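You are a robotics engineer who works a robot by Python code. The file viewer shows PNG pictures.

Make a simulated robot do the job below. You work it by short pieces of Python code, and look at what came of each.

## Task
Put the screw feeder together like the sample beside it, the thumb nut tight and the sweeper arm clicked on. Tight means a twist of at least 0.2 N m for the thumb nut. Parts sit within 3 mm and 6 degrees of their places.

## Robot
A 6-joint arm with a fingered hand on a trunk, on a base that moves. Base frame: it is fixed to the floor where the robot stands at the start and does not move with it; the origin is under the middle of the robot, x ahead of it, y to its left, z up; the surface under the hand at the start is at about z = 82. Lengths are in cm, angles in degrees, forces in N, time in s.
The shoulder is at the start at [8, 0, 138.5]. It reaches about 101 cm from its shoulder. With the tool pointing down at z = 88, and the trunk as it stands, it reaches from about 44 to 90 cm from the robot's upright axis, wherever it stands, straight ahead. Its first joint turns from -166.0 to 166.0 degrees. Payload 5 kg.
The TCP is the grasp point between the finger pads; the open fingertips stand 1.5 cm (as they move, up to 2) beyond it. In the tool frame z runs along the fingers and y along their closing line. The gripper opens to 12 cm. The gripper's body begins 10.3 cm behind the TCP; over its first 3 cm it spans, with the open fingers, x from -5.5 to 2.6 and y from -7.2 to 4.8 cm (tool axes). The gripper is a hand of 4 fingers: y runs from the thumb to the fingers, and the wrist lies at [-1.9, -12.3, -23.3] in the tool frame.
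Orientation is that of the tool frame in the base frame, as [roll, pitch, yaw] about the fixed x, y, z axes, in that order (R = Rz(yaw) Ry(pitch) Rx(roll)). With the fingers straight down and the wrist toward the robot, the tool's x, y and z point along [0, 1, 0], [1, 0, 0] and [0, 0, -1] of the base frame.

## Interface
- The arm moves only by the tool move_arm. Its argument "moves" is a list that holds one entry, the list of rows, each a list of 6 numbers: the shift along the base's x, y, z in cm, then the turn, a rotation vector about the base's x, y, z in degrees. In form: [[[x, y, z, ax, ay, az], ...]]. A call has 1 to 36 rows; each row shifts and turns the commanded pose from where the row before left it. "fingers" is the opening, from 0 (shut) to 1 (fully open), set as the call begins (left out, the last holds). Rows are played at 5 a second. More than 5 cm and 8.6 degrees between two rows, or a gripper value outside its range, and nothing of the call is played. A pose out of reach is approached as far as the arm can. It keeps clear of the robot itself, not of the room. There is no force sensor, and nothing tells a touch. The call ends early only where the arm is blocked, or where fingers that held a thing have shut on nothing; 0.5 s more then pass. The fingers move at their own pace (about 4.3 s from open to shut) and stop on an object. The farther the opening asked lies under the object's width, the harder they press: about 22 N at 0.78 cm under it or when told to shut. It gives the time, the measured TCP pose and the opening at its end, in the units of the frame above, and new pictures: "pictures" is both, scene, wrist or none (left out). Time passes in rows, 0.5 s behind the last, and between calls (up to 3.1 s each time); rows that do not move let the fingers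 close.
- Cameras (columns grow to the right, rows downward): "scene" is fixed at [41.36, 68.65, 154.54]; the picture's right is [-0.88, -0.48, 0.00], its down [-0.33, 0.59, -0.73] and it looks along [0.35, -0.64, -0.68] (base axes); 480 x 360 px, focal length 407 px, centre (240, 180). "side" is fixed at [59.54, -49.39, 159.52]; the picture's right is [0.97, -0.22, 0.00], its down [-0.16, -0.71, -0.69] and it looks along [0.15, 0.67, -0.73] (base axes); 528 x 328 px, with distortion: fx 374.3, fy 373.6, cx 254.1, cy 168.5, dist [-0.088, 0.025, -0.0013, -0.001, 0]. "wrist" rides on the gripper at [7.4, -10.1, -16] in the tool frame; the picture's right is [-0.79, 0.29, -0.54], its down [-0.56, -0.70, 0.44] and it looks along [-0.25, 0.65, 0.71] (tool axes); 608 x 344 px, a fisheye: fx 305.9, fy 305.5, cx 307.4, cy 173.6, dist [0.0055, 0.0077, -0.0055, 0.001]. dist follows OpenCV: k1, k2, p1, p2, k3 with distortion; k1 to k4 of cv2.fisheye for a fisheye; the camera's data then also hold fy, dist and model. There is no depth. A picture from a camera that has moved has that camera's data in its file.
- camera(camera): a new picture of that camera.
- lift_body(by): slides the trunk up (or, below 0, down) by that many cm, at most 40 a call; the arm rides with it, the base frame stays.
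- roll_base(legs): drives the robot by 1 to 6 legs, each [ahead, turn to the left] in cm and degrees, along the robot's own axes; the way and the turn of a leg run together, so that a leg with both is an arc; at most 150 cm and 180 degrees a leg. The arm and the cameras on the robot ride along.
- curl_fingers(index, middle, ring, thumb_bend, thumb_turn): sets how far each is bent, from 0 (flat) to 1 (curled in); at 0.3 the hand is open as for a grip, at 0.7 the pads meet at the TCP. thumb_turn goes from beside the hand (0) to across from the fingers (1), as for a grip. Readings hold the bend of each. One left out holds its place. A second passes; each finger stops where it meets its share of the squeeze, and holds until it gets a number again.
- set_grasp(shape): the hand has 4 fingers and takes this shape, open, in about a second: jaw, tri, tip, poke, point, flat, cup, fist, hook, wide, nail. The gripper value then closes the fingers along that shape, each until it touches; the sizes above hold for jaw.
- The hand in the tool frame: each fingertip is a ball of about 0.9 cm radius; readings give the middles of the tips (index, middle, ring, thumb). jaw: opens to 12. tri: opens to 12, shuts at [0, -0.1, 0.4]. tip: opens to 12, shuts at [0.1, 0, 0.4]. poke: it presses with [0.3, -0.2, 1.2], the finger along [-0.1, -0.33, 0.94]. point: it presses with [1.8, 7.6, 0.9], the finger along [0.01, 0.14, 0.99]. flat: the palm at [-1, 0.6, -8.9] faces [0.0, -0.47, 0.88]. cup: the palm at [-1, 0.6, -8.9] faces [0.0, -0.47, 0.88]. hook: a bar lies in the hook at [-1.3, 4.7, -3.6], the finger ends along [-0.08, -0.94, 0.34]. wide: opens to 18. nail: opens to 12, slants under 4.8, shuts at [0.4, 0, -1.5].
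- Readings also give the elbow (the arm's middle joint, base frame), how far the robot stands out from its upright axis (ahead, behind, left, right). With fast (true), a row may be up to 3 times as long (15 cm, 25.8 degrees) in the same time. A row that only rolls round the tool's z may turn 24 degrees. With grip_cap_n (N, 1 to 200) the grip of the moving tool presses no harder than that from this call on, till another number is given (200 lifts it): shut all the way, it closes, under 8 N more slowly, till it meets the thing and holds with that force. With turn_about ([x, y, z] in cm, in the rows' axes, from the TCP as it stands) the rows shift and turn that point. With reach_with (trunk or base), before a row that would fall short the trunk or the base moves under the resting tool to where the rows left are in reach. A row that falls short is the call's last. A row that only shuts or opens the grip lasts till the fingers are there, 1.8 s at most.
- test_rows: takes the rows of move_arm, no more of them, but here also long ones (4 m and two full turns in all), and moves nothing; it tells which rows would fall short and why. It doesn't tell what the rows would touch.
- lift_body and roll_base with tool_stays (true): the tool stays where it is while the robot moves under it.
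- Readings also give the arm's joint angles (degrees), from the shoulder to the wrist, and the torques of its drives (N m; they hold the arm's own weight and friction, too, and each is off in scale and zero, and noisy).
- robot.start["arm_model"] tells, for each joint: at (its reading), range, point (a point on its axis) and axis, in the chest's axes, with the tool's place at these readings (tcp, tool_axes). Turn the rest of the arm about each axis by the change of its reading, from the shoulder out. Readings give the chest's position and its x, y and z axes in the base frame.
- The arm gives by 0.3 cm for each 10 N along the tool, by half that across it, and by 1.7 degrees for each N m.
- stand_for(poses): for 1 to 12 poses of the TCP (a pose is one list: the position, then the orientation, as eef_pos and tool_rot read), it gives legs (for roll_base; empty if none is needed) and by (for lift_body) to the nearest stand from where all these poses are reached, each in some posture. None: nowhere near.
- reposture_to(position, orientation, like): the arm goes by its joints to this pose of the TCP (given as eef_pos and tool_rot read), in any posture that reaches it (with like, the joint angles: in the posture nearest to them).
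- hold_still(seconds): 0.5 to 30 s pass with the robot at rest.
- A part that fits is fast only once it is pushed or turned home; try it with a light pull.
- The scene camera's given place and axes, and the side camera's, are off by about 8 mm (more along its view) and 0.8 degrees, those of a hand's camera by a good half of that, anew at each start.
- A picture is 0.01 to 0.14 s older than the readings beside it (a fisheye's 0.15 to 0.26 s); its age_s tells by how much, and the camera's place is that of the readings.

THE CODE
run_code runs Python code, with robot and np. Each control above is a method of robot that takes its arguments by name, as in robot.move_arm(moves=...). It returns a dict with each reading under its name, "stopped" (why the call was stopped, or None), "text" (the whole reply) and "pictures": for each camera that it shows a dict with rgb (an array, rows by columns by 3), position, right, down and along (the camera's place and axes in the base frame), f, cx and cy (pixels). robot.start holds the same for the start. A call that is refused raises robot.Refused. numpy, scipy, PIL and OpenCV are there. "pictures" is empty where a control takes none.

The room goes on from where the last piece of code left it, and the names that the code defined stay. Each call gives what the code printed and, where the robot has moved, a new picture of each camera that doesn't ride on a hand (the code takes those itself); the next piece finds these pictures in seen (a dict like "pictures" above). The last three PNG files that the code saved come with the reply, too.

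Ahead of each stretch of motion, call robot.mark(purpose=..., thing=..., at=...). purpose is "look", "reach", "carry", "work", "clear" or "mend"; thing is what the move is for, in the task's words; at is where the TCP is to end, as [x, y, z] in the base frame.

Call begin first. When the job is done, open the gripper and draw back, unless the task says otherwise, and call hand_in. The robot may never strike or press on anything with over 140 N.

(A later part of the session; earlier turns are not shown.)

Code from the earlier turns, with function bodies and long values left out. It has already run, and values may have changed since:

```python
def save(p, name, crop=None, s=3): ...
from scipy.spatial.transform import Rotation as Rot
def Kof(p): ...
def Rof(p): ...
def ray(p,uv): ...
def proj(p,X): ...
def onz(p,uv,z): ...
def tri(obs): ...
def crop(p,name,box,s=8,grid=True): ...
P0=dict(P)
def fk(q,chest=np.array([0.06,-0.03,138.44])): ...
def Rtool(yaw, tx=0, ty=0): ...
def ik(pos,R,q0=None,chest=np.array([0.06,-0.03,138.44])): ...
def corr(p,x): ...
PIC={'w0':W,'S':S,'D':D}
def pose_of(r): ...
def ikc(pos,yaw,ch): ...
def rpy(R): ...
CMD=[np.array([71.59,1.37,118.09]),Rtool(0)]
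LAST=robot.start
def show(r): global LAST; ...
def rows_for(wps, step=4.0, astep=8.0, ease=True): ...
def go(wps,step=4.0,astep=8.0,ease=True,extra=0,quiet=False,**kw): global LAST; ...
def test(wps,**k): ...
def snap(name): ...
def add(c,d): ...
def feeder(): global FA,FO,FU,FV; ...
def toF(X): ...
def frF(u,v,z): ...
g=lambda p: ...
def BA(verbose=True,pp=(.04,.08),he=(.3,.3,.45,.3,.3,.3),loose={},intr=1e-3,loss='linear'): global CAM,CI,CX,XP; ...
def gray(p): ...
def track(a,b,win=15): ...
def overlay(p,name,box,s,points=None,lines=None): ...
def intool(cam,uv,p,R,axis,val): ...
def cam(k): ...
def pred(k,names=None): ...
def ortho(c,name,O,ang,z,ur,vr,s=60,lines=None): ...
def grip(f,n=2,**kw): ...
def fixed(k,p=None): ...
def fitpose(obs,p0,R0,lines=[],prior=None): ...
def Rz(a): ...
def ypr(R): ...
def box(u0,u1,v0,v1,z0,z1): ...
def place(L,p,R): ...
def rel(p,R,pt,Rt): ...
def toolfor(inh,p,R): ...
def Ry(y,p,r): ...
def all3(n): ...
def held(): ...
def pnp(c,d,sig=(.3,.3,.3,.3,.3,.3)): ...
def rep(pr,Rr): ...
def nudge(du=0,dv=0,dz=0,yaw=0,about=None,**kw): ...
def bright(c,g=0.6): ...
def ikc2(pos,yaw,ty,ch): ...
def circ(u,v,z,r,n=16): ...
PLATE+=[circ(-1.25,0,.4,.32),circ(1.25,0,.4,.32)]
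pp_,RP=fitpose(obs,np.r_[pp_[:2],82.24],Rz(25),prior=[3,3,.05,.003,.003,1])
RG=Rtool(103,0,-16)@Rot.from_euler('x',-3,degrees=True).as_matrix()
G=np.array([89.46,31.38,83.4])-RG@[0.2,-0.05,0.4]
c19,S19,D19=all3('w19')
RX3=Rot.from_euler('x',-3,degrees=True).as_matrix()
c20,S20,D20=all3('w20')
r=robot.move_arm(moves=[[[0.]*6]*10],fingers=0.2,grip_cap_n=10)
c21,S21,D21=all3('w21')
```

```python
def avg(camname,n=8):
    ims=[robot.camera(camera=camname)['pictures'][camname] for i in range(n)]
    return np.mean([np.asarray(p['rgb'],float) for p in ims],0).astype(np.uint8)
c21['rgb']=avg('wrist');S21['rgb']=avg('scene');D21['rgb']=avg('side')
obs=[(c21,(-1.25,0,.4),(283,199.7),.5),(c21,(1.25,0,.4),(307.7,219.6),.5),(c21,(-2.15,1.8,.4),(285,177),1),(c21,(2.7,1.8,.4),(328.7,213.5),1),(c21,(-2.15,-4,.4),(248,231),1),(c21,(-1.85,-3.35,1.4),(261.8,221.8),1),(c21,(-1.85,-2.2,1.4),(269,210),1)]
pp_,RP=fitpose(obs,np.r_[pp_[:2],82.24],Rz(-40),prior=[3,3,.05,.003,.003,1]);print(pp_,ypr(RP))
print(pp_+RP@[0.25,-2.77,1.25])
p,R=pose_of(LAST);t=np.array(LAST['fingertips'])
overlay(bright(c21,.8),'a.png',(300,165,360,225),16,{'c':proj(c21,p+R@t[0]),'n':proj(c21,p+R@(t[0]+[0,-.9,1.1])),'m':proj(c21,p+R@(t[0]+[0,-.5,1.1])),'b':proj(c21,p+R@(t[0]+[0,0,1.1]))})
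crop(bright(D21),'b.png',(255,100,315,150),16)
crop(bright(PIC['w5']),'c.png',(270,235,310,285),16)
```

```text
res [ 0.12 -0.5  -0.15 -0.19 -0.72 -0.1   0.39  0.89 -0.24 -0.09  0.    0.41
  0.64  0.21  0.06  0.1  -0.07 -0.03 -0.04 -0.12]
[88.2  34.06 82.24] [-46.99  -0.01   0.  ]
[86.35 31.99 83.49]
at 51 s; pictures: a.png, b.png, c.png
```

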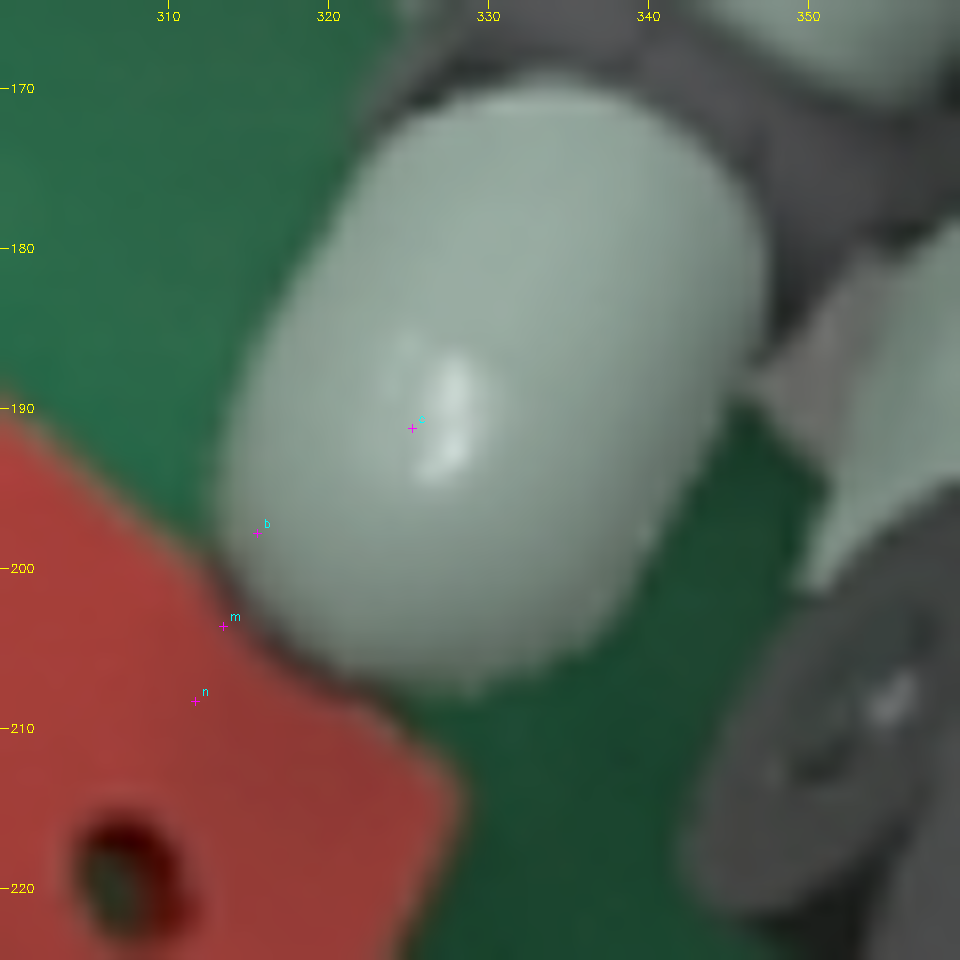

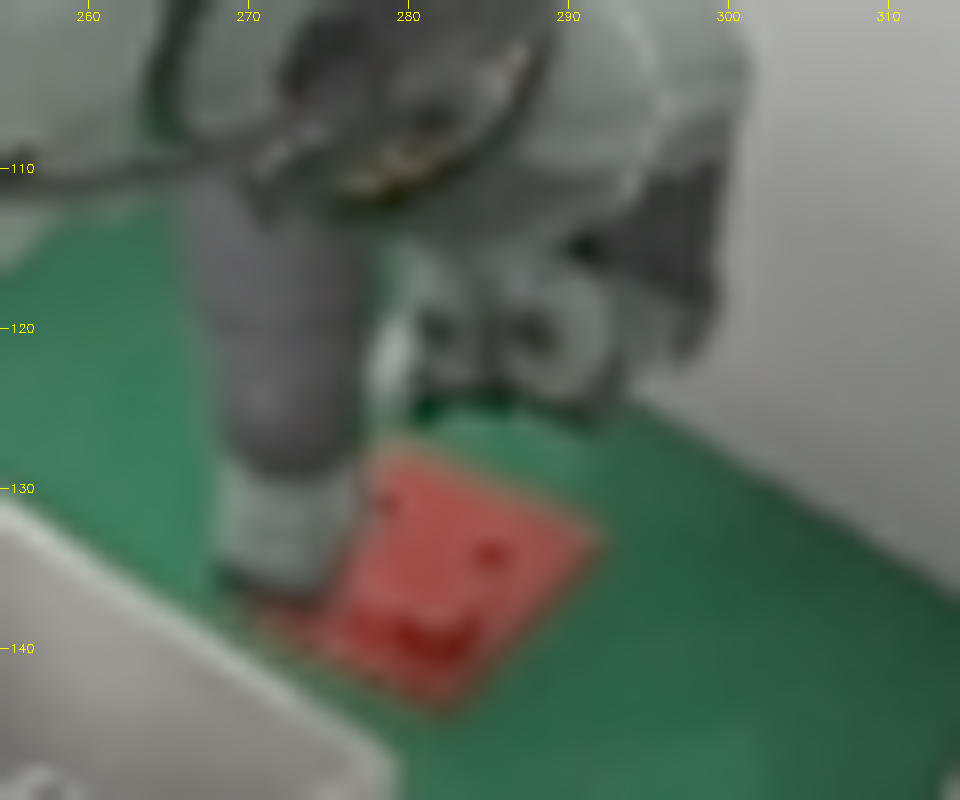

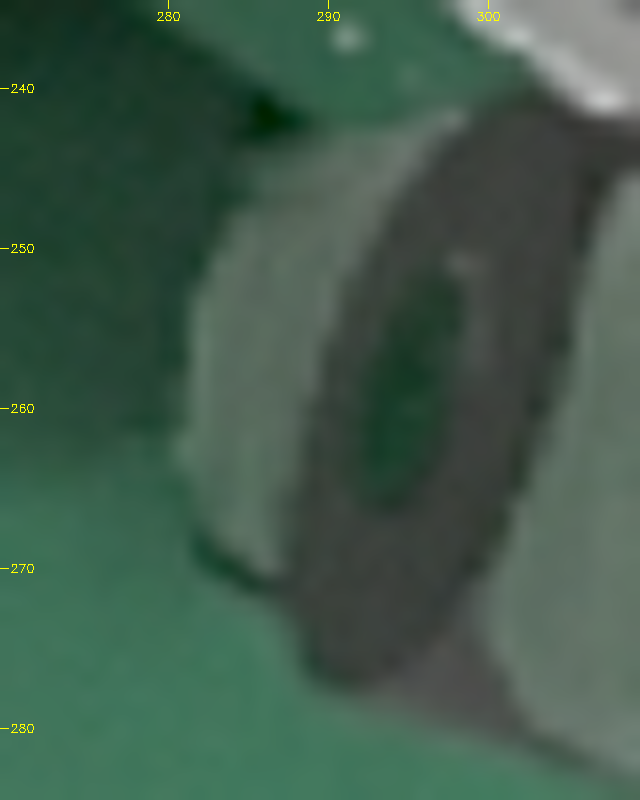

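```python
for nme,uv,x in [('PIP',(112,251),1.4),('DIP',(123,255),1.3),('tip',(131.5,251.5),.35),('back',(106,246),.6),('thIP',(164,241.5),1.3),('thtip',(152,245),.3)]:
    print(nme,intool(S21,uv,p,R,0,x))
n=FU
for c,uv in [('w1',(10,72.5)),('w1',(120,73)),('w1',(236,82)),('w15',(319,100)),('w15',(316.5,320)),('w21',(300,138))]:
    X=onz(cam(c),uv,82.24);print(X,X@n)
print('plate ctr',(pp_+RP@[.27,-1.1,0])@n)
crop(PIC['w14'],'a.png',(0,0,100,120),8)
crop(P0['side'],'b.png',(0,10,160,150),7)
crop(PIC['w15'],'c.png',(280,20,420,130),8)
```

```text
PIP [ 1.4   5.45 -4.98]
DIP [ 1.3   3.69 -2.76]
tip [ 0.35  1.94 -1.96]
back [ 0.6   6.3  -5.99]
thIP [ 1.3  -4.88 -3.28]
thtip [ 0.3  -2.4  -2.09]
[86.04 49.09 82.24] 98.92855553837556
[96.35 33.25 82.24] 99.08428825637678
[107.88  15.54  82.24] 99.25632334143079
[85.61 49.38 82.24] 98.72539915840485
[98.38 30.19 82.24] 99.14275720053188
[91.25 40.91 82.24] 98.91754797149117
plate ctr 91.62194191346765
at 51 s; pictures: a.png, b.png, c.png
```

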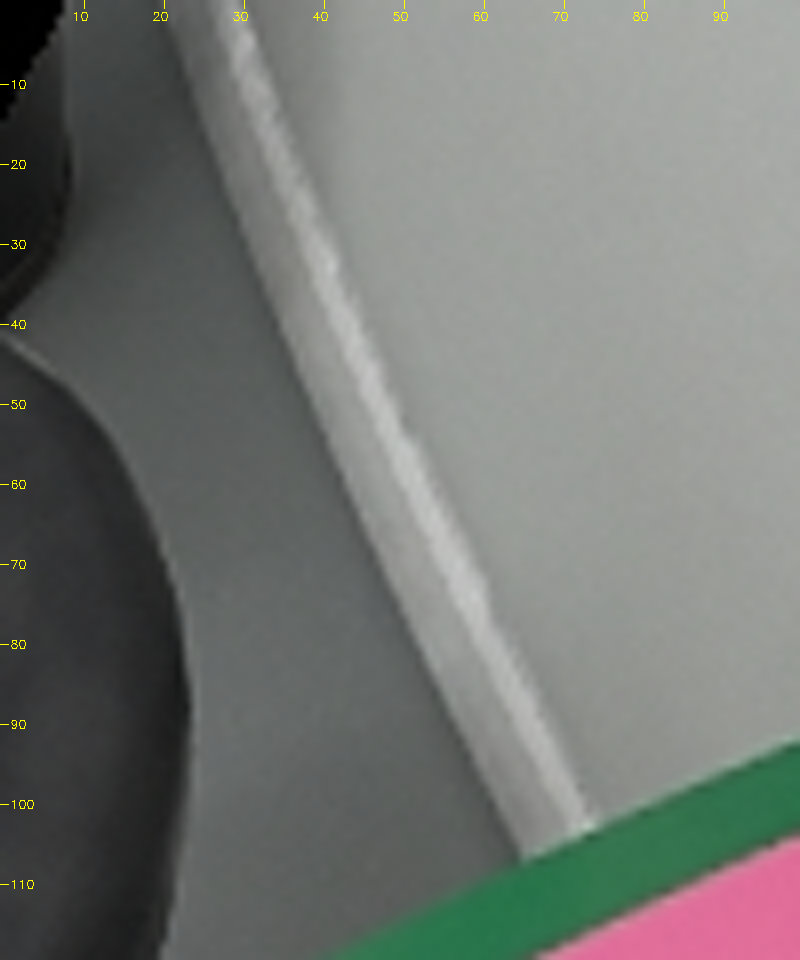

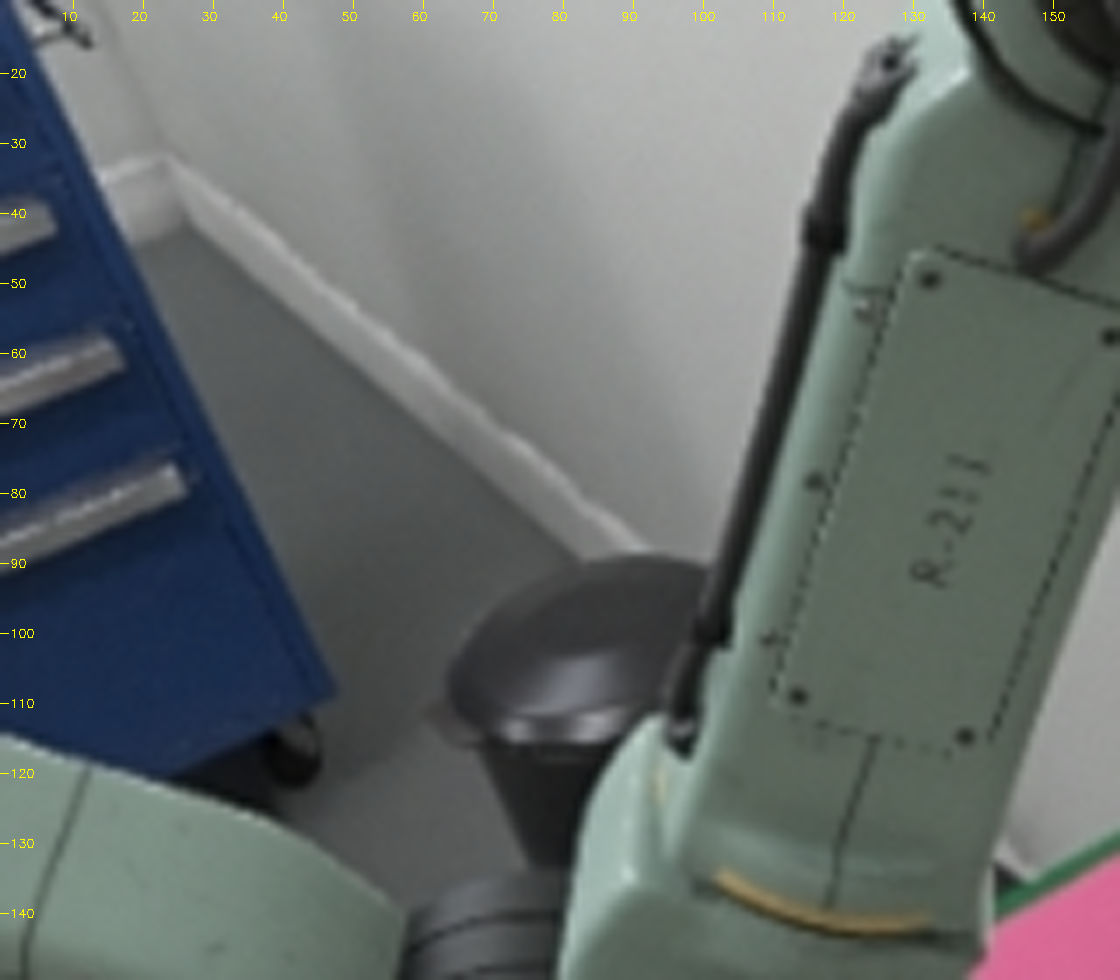

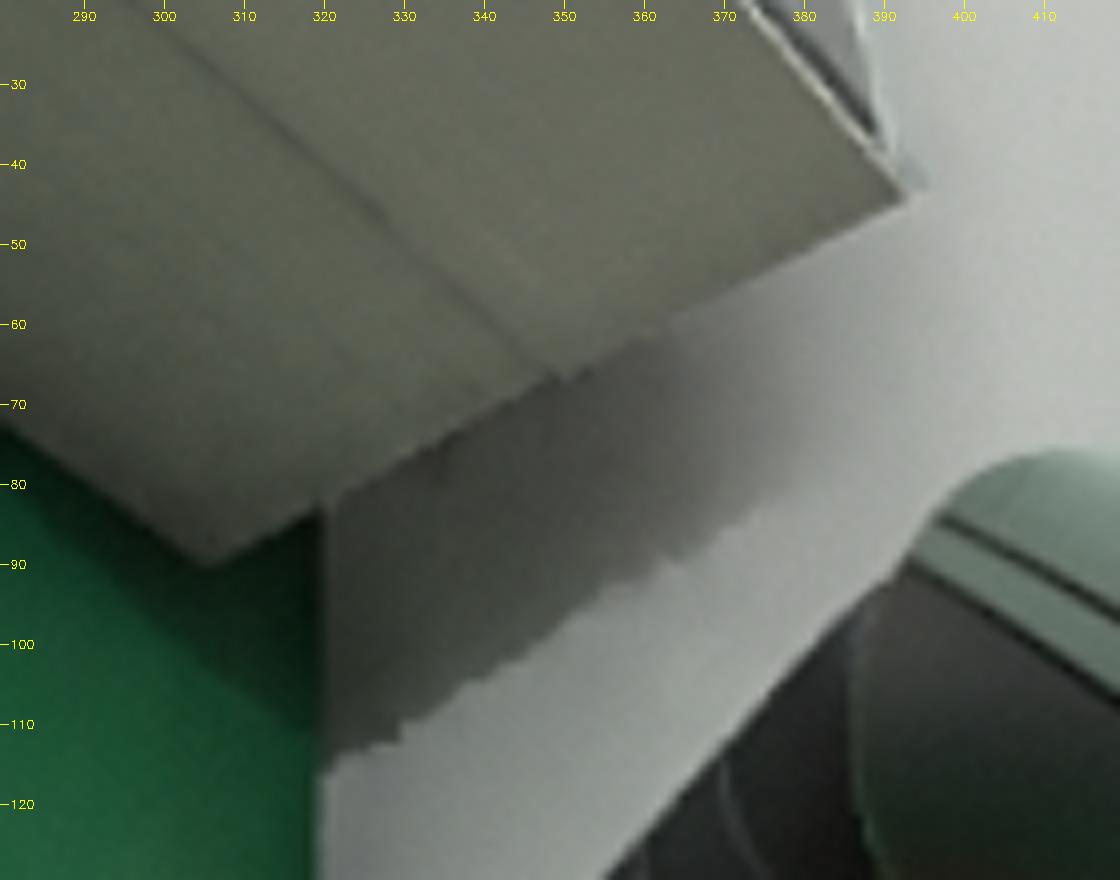

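```python
PA=ypr(RP)[0];RG=Rtool(PA+90)
PC=pp_+RP@[0.27,-1.1,0]
G=PC-RG@[0.35,0,0];print(G)
robot.mark(purpose='reach',thing='red plate',at=[G[0],G[1],82.3])
r=go([(np.r_[G[:2]-0.3*FU[:2],85.0],RG)],step=0.3,fingers=0.48,extra=2)
c22,S22,D22=all3('w22')
p,R=pose_of(LAST);t=np.array(LAST['fingertips'])
overlay(c22,'a.png',(220,120,400,320),6,{'c':proj(c22,p+R@t[0]),'m':proj(c22,p+R@(t[0]+[0,-.5,1.1]))},place(PLATE,pp_,RP))
crop(S22,'b.png',(95,215,185,290),12)
```

```text
[87.82 32.86 82.24]
t 52.7 stop None pos [87.69 32.58 85.01] d [ 0.12 -0.12  0.01] drot [0.07 0.07 0.29] w 5.74
  q [-22.4, 32.9, 0.0, 66.7, 13.8, -65.1, -22.8] tq [0.49, 25.5, 0.26, 9.36, 0.38, 1.13, 0.07] bend [0.55, 0.93, 0.95, 0.42, 1.0] 
  tips [[0.07, 3.85, -0.68], [-1.19, -0.37, -5.64], [-3.33, -0.91, -6.53], [0.07, -3.8, -0.94]] chest [17.11, -0.01, 138.5]
at 53 s; pictures: scene, side, a.png, b.png
```

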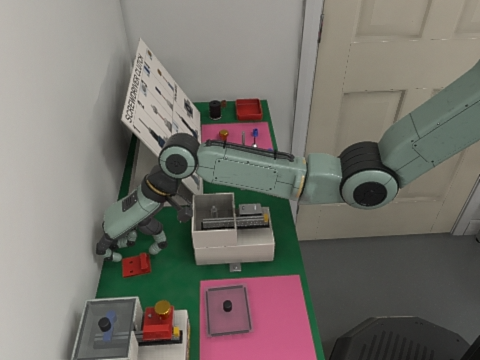

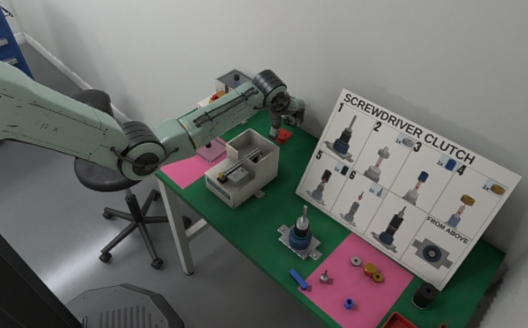

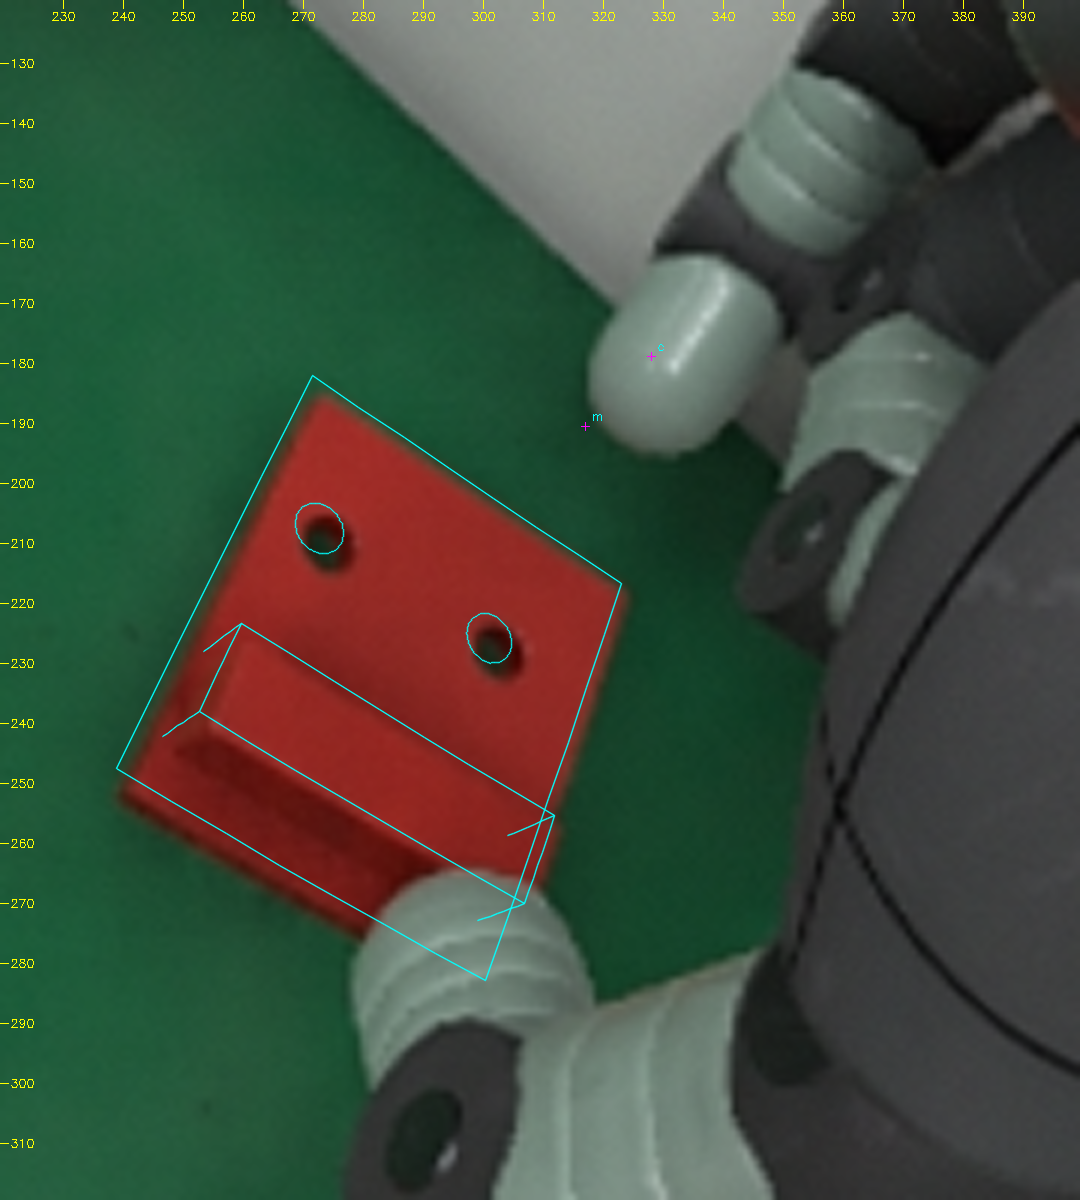

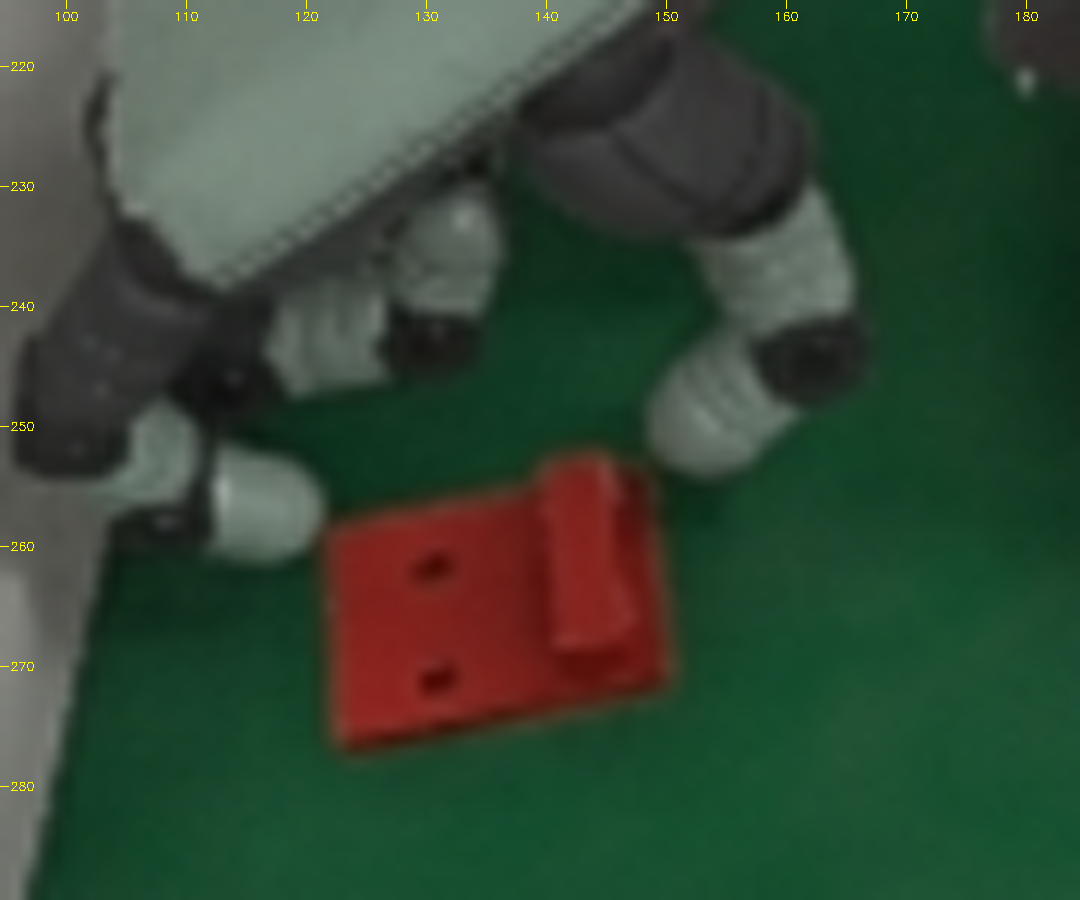

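```python
obs=[(c22,(-1.25,0,.4),(274.2,210.2),.5),(c22,(1.25,0,.4),(302.5,228.5),.5),(c22,(-2.15,1.8,.4),(273,184.3),1),(c22,(2.7,1.8,.4),(324.7,219),1),(c22,(-2.15,-4,.4),(239.7,250.7),1)]
pp_,RP=fitpose(obs,np.r_[pp_[:2],82.24],RP,prior=[3,3,.02,.003,.003,1]);print(pp_,ypr(RP))
PC=pp_+RP@[0.27,-1.1,0];print('plate ctr in tool',R.T@(PC-p))
RG=Rtool(PA+90,-1.2,0)
G=PC-RG@[0.15,0.02,0];G[2]=82.25
r=go([(G-(p-CMD[0]),RG)],step=0.7,fingers=0.445,extra=1)
c23,S23,D23=all3('w23')
p,R=pose_of(LAST);t=np.array(LAST['fingertips'])
overlay(bright(c23,.8),'a.png',(240,130,400,320),6,{'m':proj(c23,p+R@(t[0]+[0,-.5,1.1]))})
crop(S23,'b.png',(95,220,185,295),12)
```

```text
res [-0.01 -0.24 -0.09 -0.09  0.08  0.25 -0.2   0.34  0.23  0.13  0.01 -0.07
  0.03 -0.   -0.05 -0.  ]
[88.23 33.85 82.24] [-47.27  -0.01   0.01]
plate ctr in tool [0.29 0.16 2.77]
t 54.4 stop None pos [87.59 32.87 82.13] d [ 0.02 -0.02 -0.11] drot [-0.21  0.08  0.19] w 5.26
  q [-22.6, 32.3, 0.0, 62.7, 14.5, -59.7, -24.2] tq [-0.05, 25.79, 0.02, 9.89, 0.23, 0.92, 0.12] bend [0.58, 0.93, 0.95, 0.41, 1.0] 
  tips [[0.21, 3.67, -1.05], [-1.19, -0.37, -5.64], [-3.33, -0.91, -6.53], [0.15, -3.66, -1.17]] chest [16.99, -0.01, 138.57]
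at 54 s; pictures: scene, side, a.png, b.png
```

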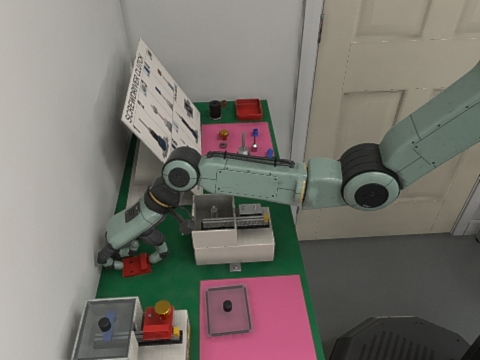

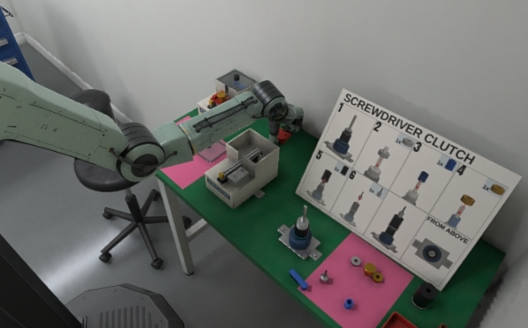

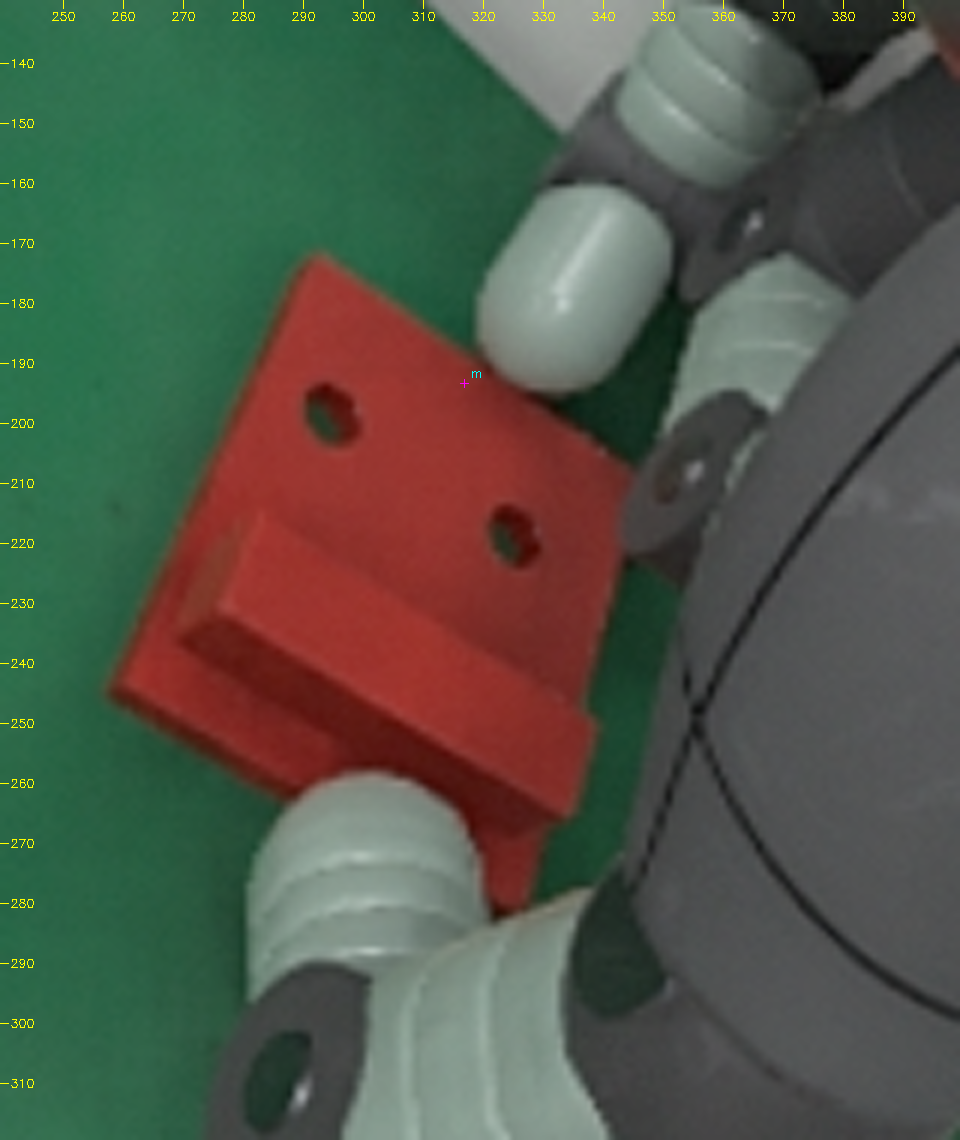

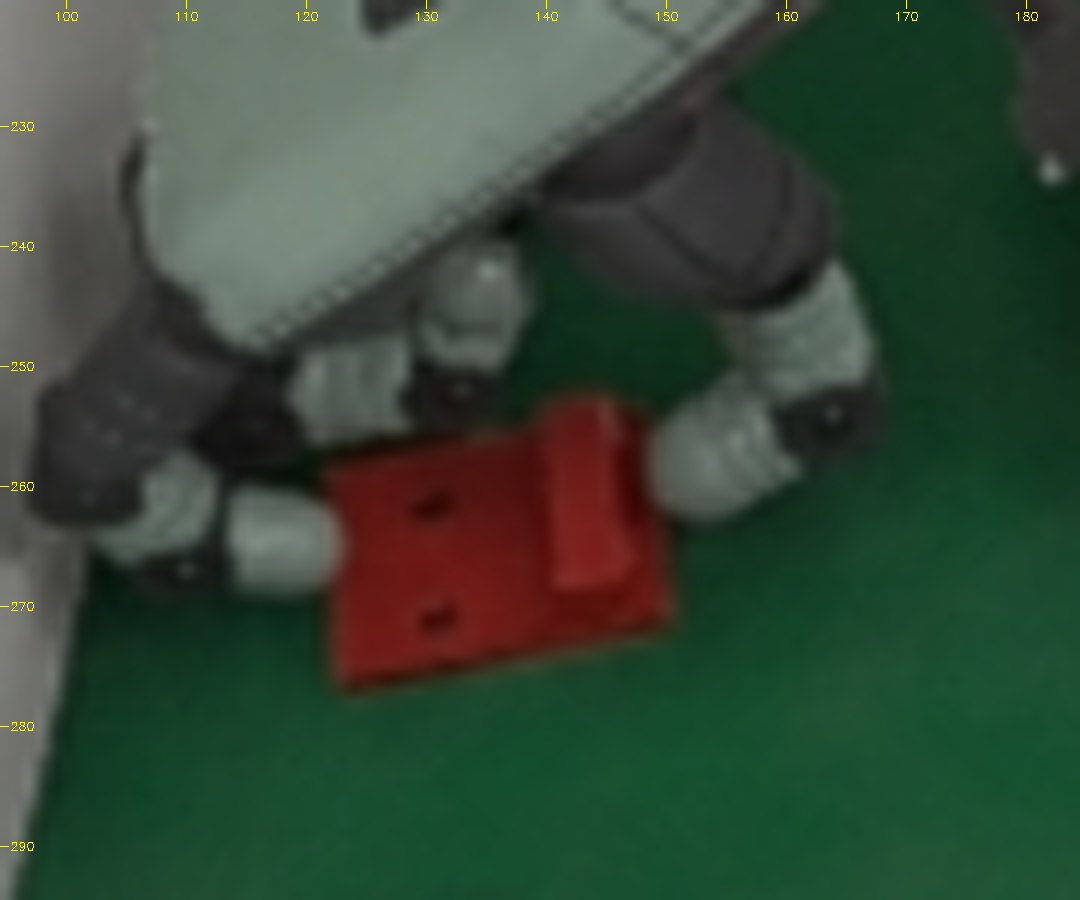

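```python
r=go([(CMD[0]+[0,0,-0.35],CMD[1])])
```

```text
t 55.2 stop None pos [87.44 32.8  82.1 ] d [-0.13 -0.09  0.21] drot [-0.22 -0.21  0.29] w 5.3
  q [-22.6, 32.2, 0.0, 62.5, 14.6, -59.2, -24.3] tq [0.2, 22.75, 0.85, 8.21, 0.22, 0.62, -0.03] bend [0.59, 0.93, 0.95, 0.42, 1.0] 
  tips [[0.22, 3.57, -1.18], [-1.19, -0.37, -5.64], [-3.33, -0.91, -6.53], [0.15, -3.66, -1.17]] chest [17.12, -0.04, 138.6]
at 55 s; pictures: scene, side
```

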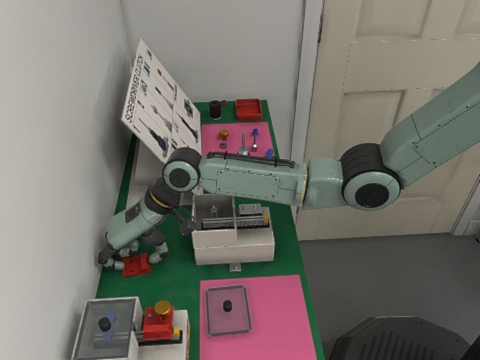

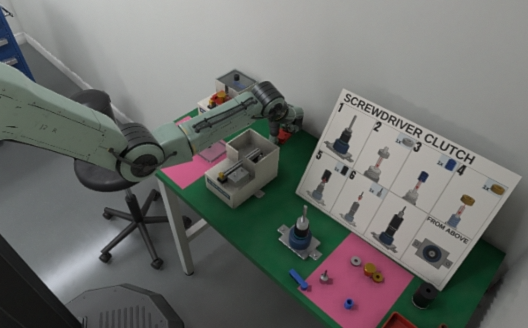

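```python
r=go([(CMD[0]+[0,0,-0.25],CMD[1])],step=0.13,extra=4,fingers=0,grip_cap_n=8)
c24,S24,D24=all3('w24')
crop(bright(c24,.8),'a.png',(240,130,400,320),6)
crop(S24,'b.png',(95,220,185,295),12)
```

```text
t 56.6 stop None pos [87.63 32.99 81.9 ] d [0.06 0.1  0.26] drot [-0.01 -0.28  0.39] w 5.2
  q [-22.6, 32.3, 0.0, 62.1, 14.7, -58.7, -24.3] tq [-0.21, 22.52, 0.84, 7.17, 0.04, 0.44, -0.01] bend [0.6, 0.97, 0.99, 0.43, 1.0] 
  tips [[0.17, 3.52, -1.05], [-1.17, -0.33, -6.27], [-3.29, -0.77, -7.21], [0.17, -3.38, -1.32]] chest [17.1, -0.05, 138.6]
at 57 s; pictures: scene, side, a.png, b.png
```

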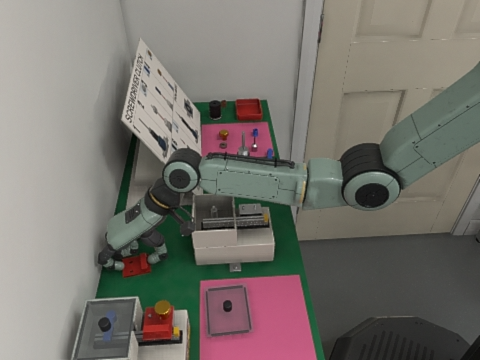

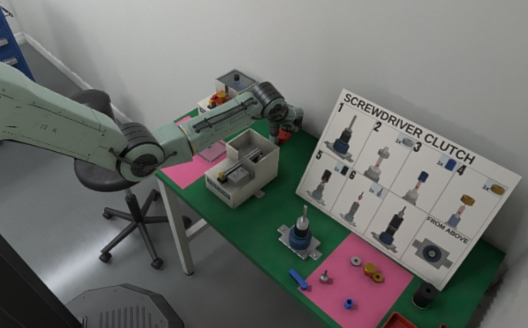

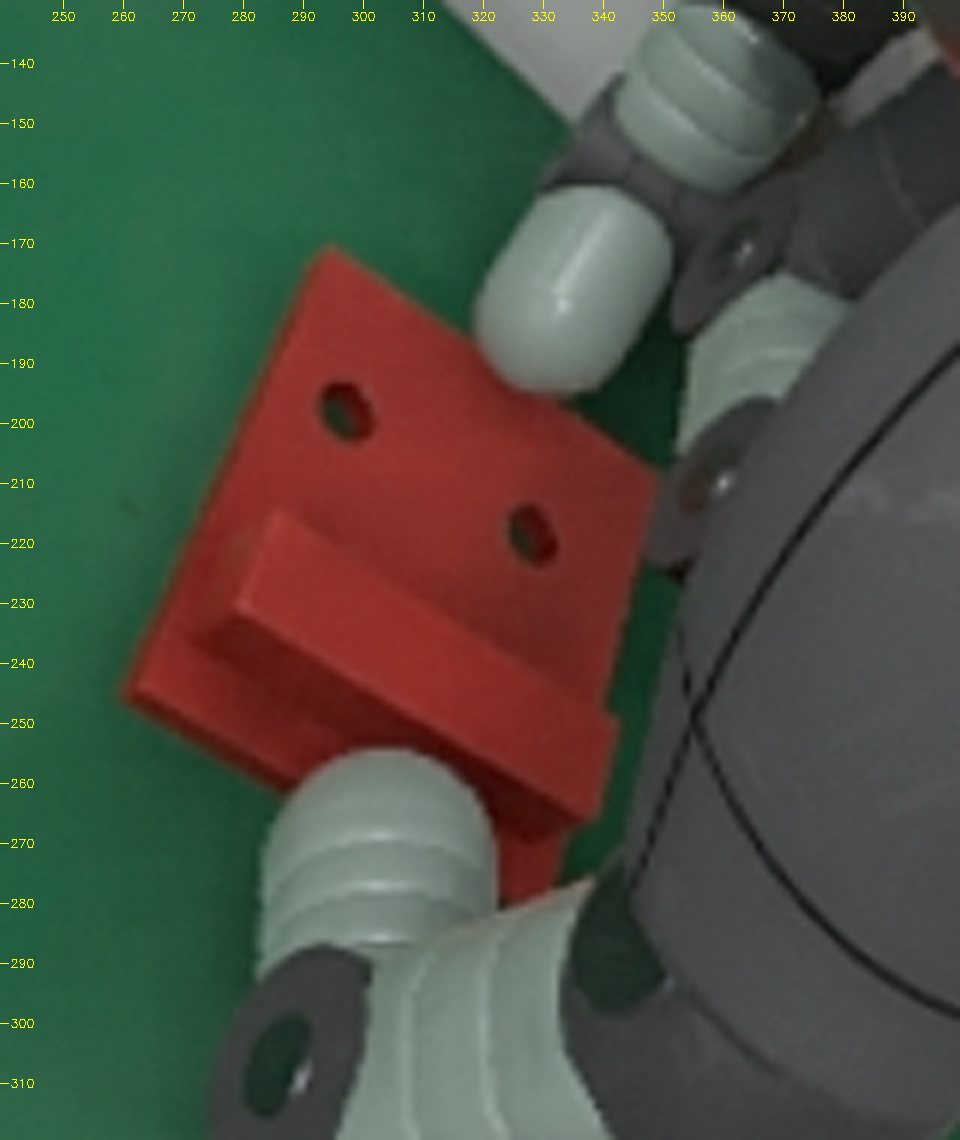

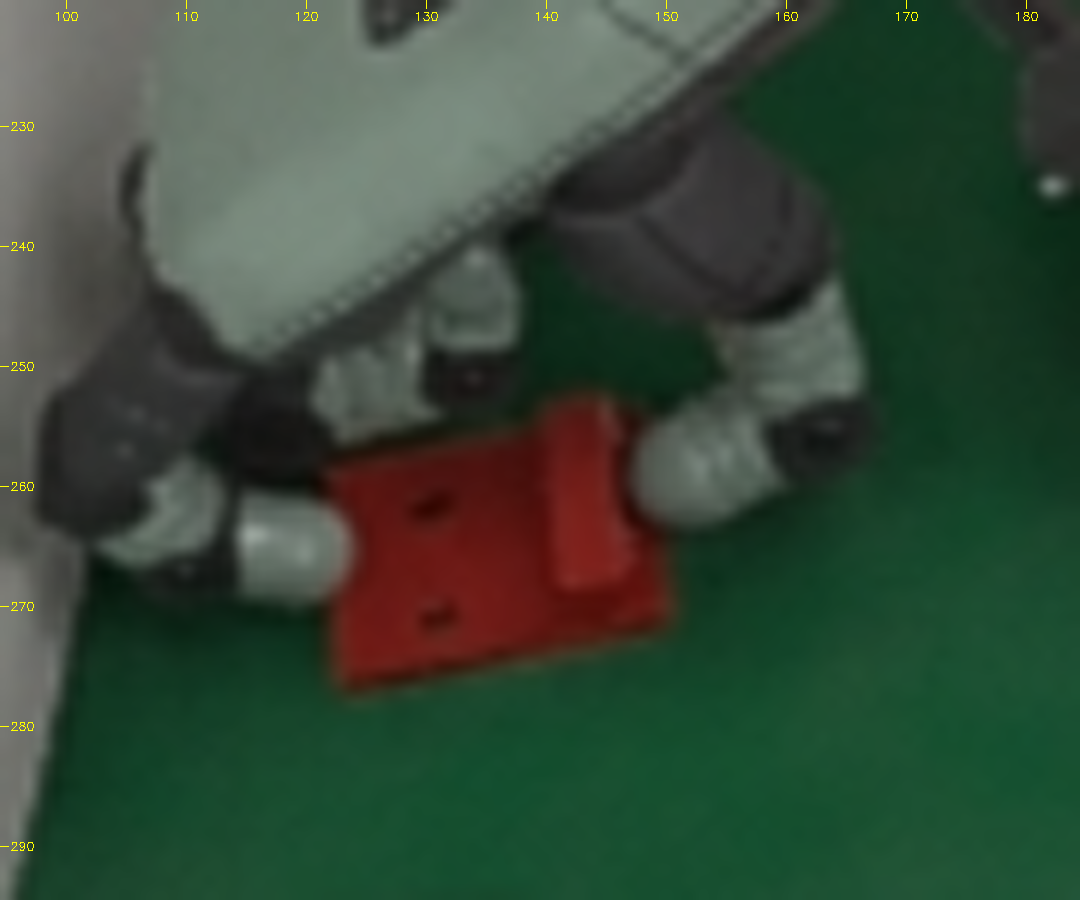

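```python
robot.mark(purpose='carry',thing='red plate',at=frF(-3.6,-1.7,90.1).tolist())
r=go([(CMD[0]+[0,0,1.3],CMD[1])],step=0.5,extra=2)
c25,S25,D25=all3('w25')
crop(bright(c25,.8),'a.png',(240,130,400,320),6)
crop(S25,'b.png',(95,220,185,295),12)
```

```text
t 57.9 stop None pos [87.67 32.84 82.98] d [ 0.1  -0.05  0.04] drot [-0.22 -0.21  0.29] w 5.2
  q [-22.6, 32.1, 0.0, 64.3, 14.3, -60.9, -23.8] tq [-0.43, 26.27, 0.64, 9.01, 0.47, 1.07, 0.05] bend [0.6, 1.0, 1.0, 0.43, 1.0] 
  tips [[0.27, 3.33, -1.18], [-1.24, -0.26, -6.78], [-3.34, -0.62, -7.67], [0.17, -3.38, -1.32]] chest [17.15, -0.03, 138.59]
at 58 s; pictures: scene, side, a.png, b.png
```

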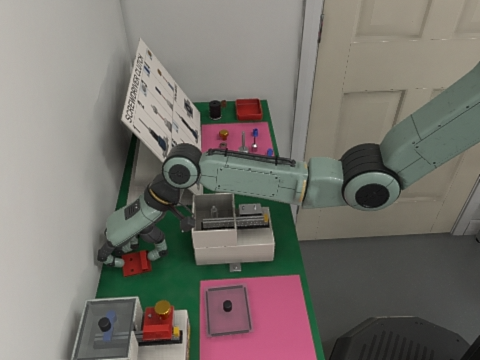

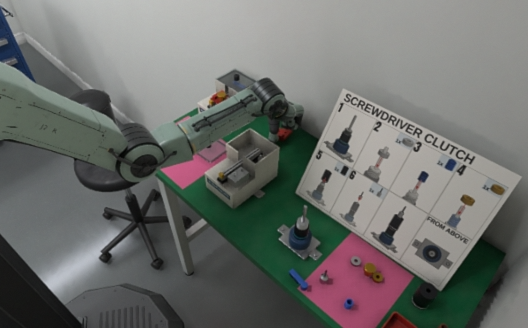

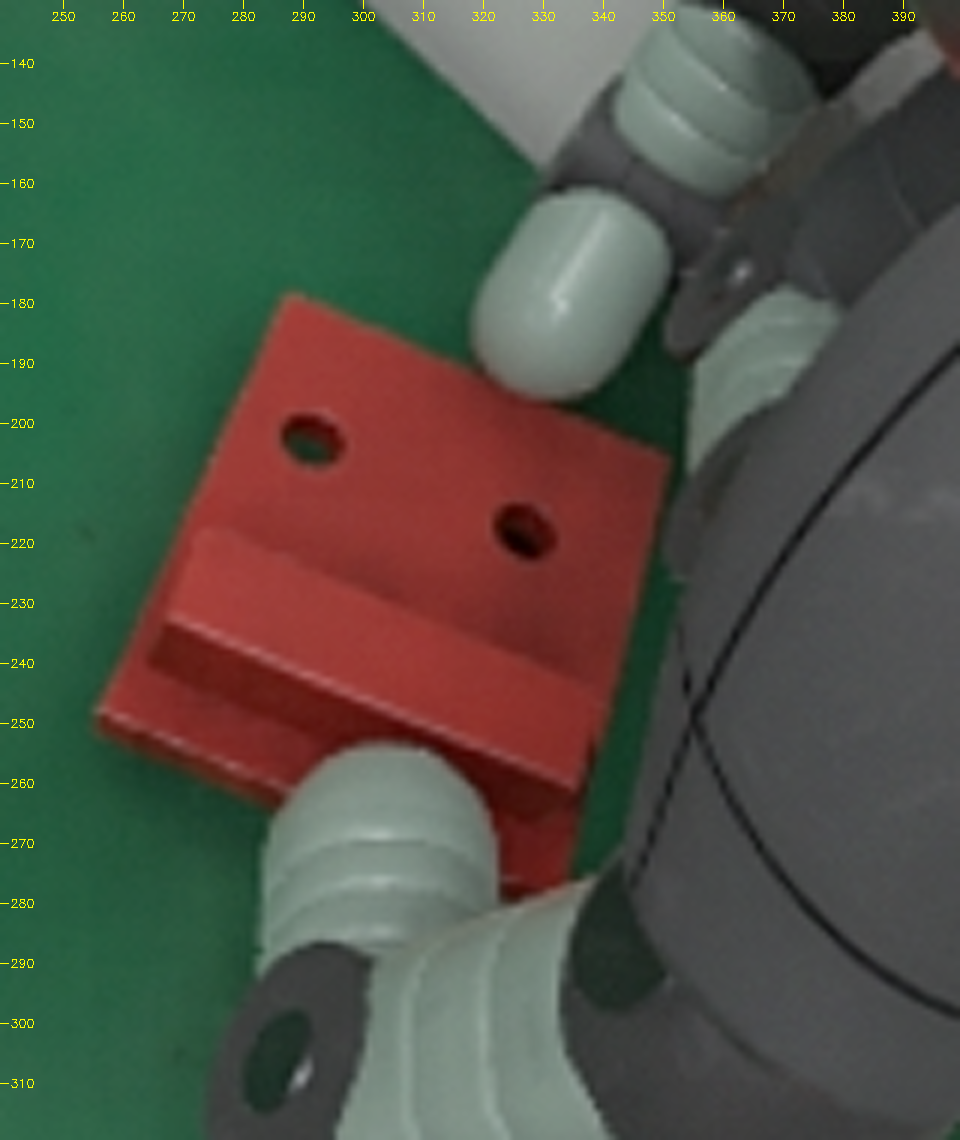

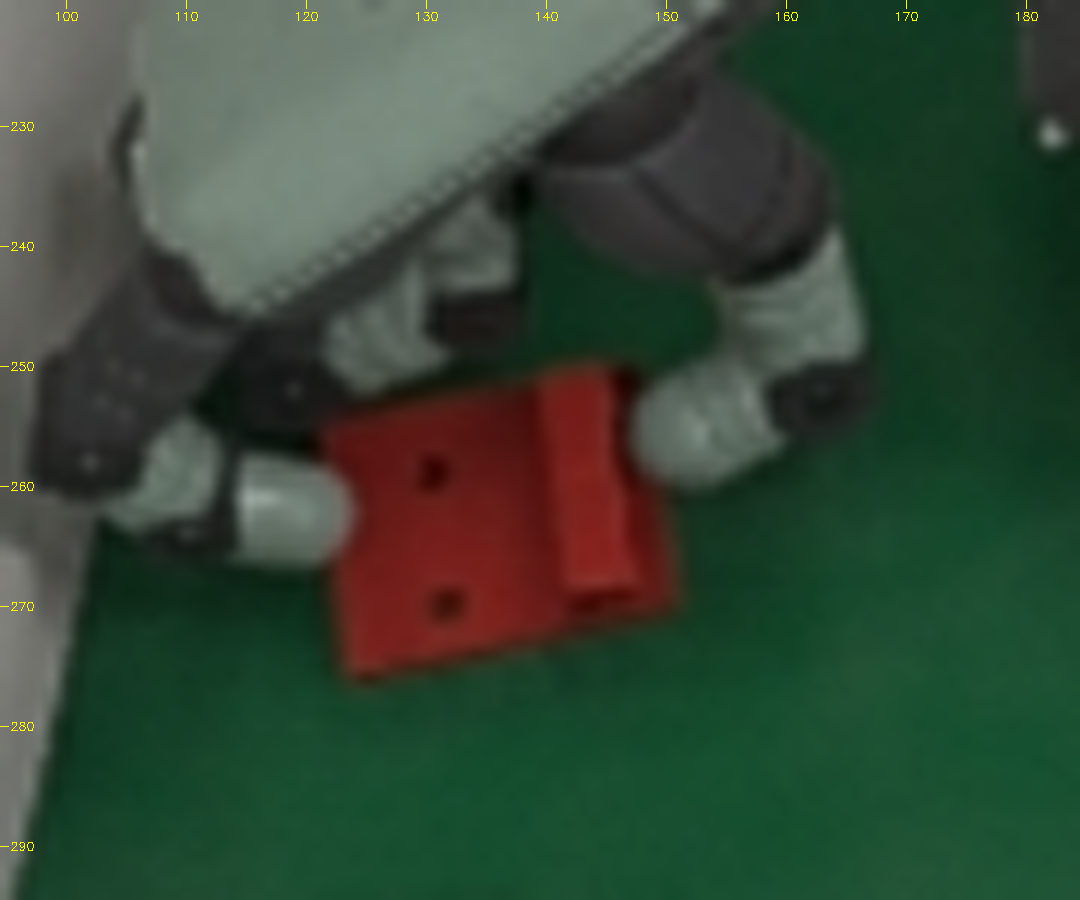

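```python
obs=[(c25,(-1.25,0,.4),(291.5,202.8),.5),(c25,(1.25,0,.4),(327,218.2),.5),(c25,(-2.15,1.8,.4),(287,177.5),1),(c25,(2.7,1.8,.4),(351.5,206),1),(c25,(-2.15,-4,.4),(255.5,247.7),1),(c25,(-1.85,-3.35,1.4),(266.7,232.2),1),(c25,(-1.85,-2.2,1.4),(273.3,216.3),1),(c25,(2.35,-3.35,1.4),(335.3,260.5),1),
(S25,(-1.25,0,.4),(131.7,269.7),.5),(S25,(1.25,0,.4),(130.4,258.8),.5),(S25,(-2.15,1.8,.4),(123.3,276),1),(S25,(2.7,1.8,.4),(120.7,255),1)]
pq,Rq=fitpose(obs,pp_,RP);print(pq,ypr(Rq))
print(np.array([(-2.15,1.8,0),(-2.15,-4,0),(2.7,1.8,0),(2.7,-4,0)])@Rq.T+pq)
p,R=pose_of(LAST);t=np.array(LAST['fingertips']);print((p+t[[0,3]]@R.T-pq)@Rq)
c25['rgb']=avg('wrist')
crop(bright(c25,.8),'a.png',(300,165,360,225),14)
```

```text
res [-0.57 -0.11 -0.42 -0.54  0.38  0.8   0.61  0.16 -0.79 -0.33  0.01  0.05
  0.58  0.34  0.98  0.69 -0.67  0.36 -0.37  0.16 -0.1  -0.27  0.5  -0.66]
[88.18 33.82 82.96] [-47.46 -18.21  -2.01]
[[88.14 36.53 82.23]
 [83.83 32.66 82.42]
 [91.26 33.13 83.74]
 [86.94 29.26 83.94]]
[[ 0.45  2.22  1.27]
 [ 0.63 -4.49  0.97]]
at 58 s; pictures: a.png
```

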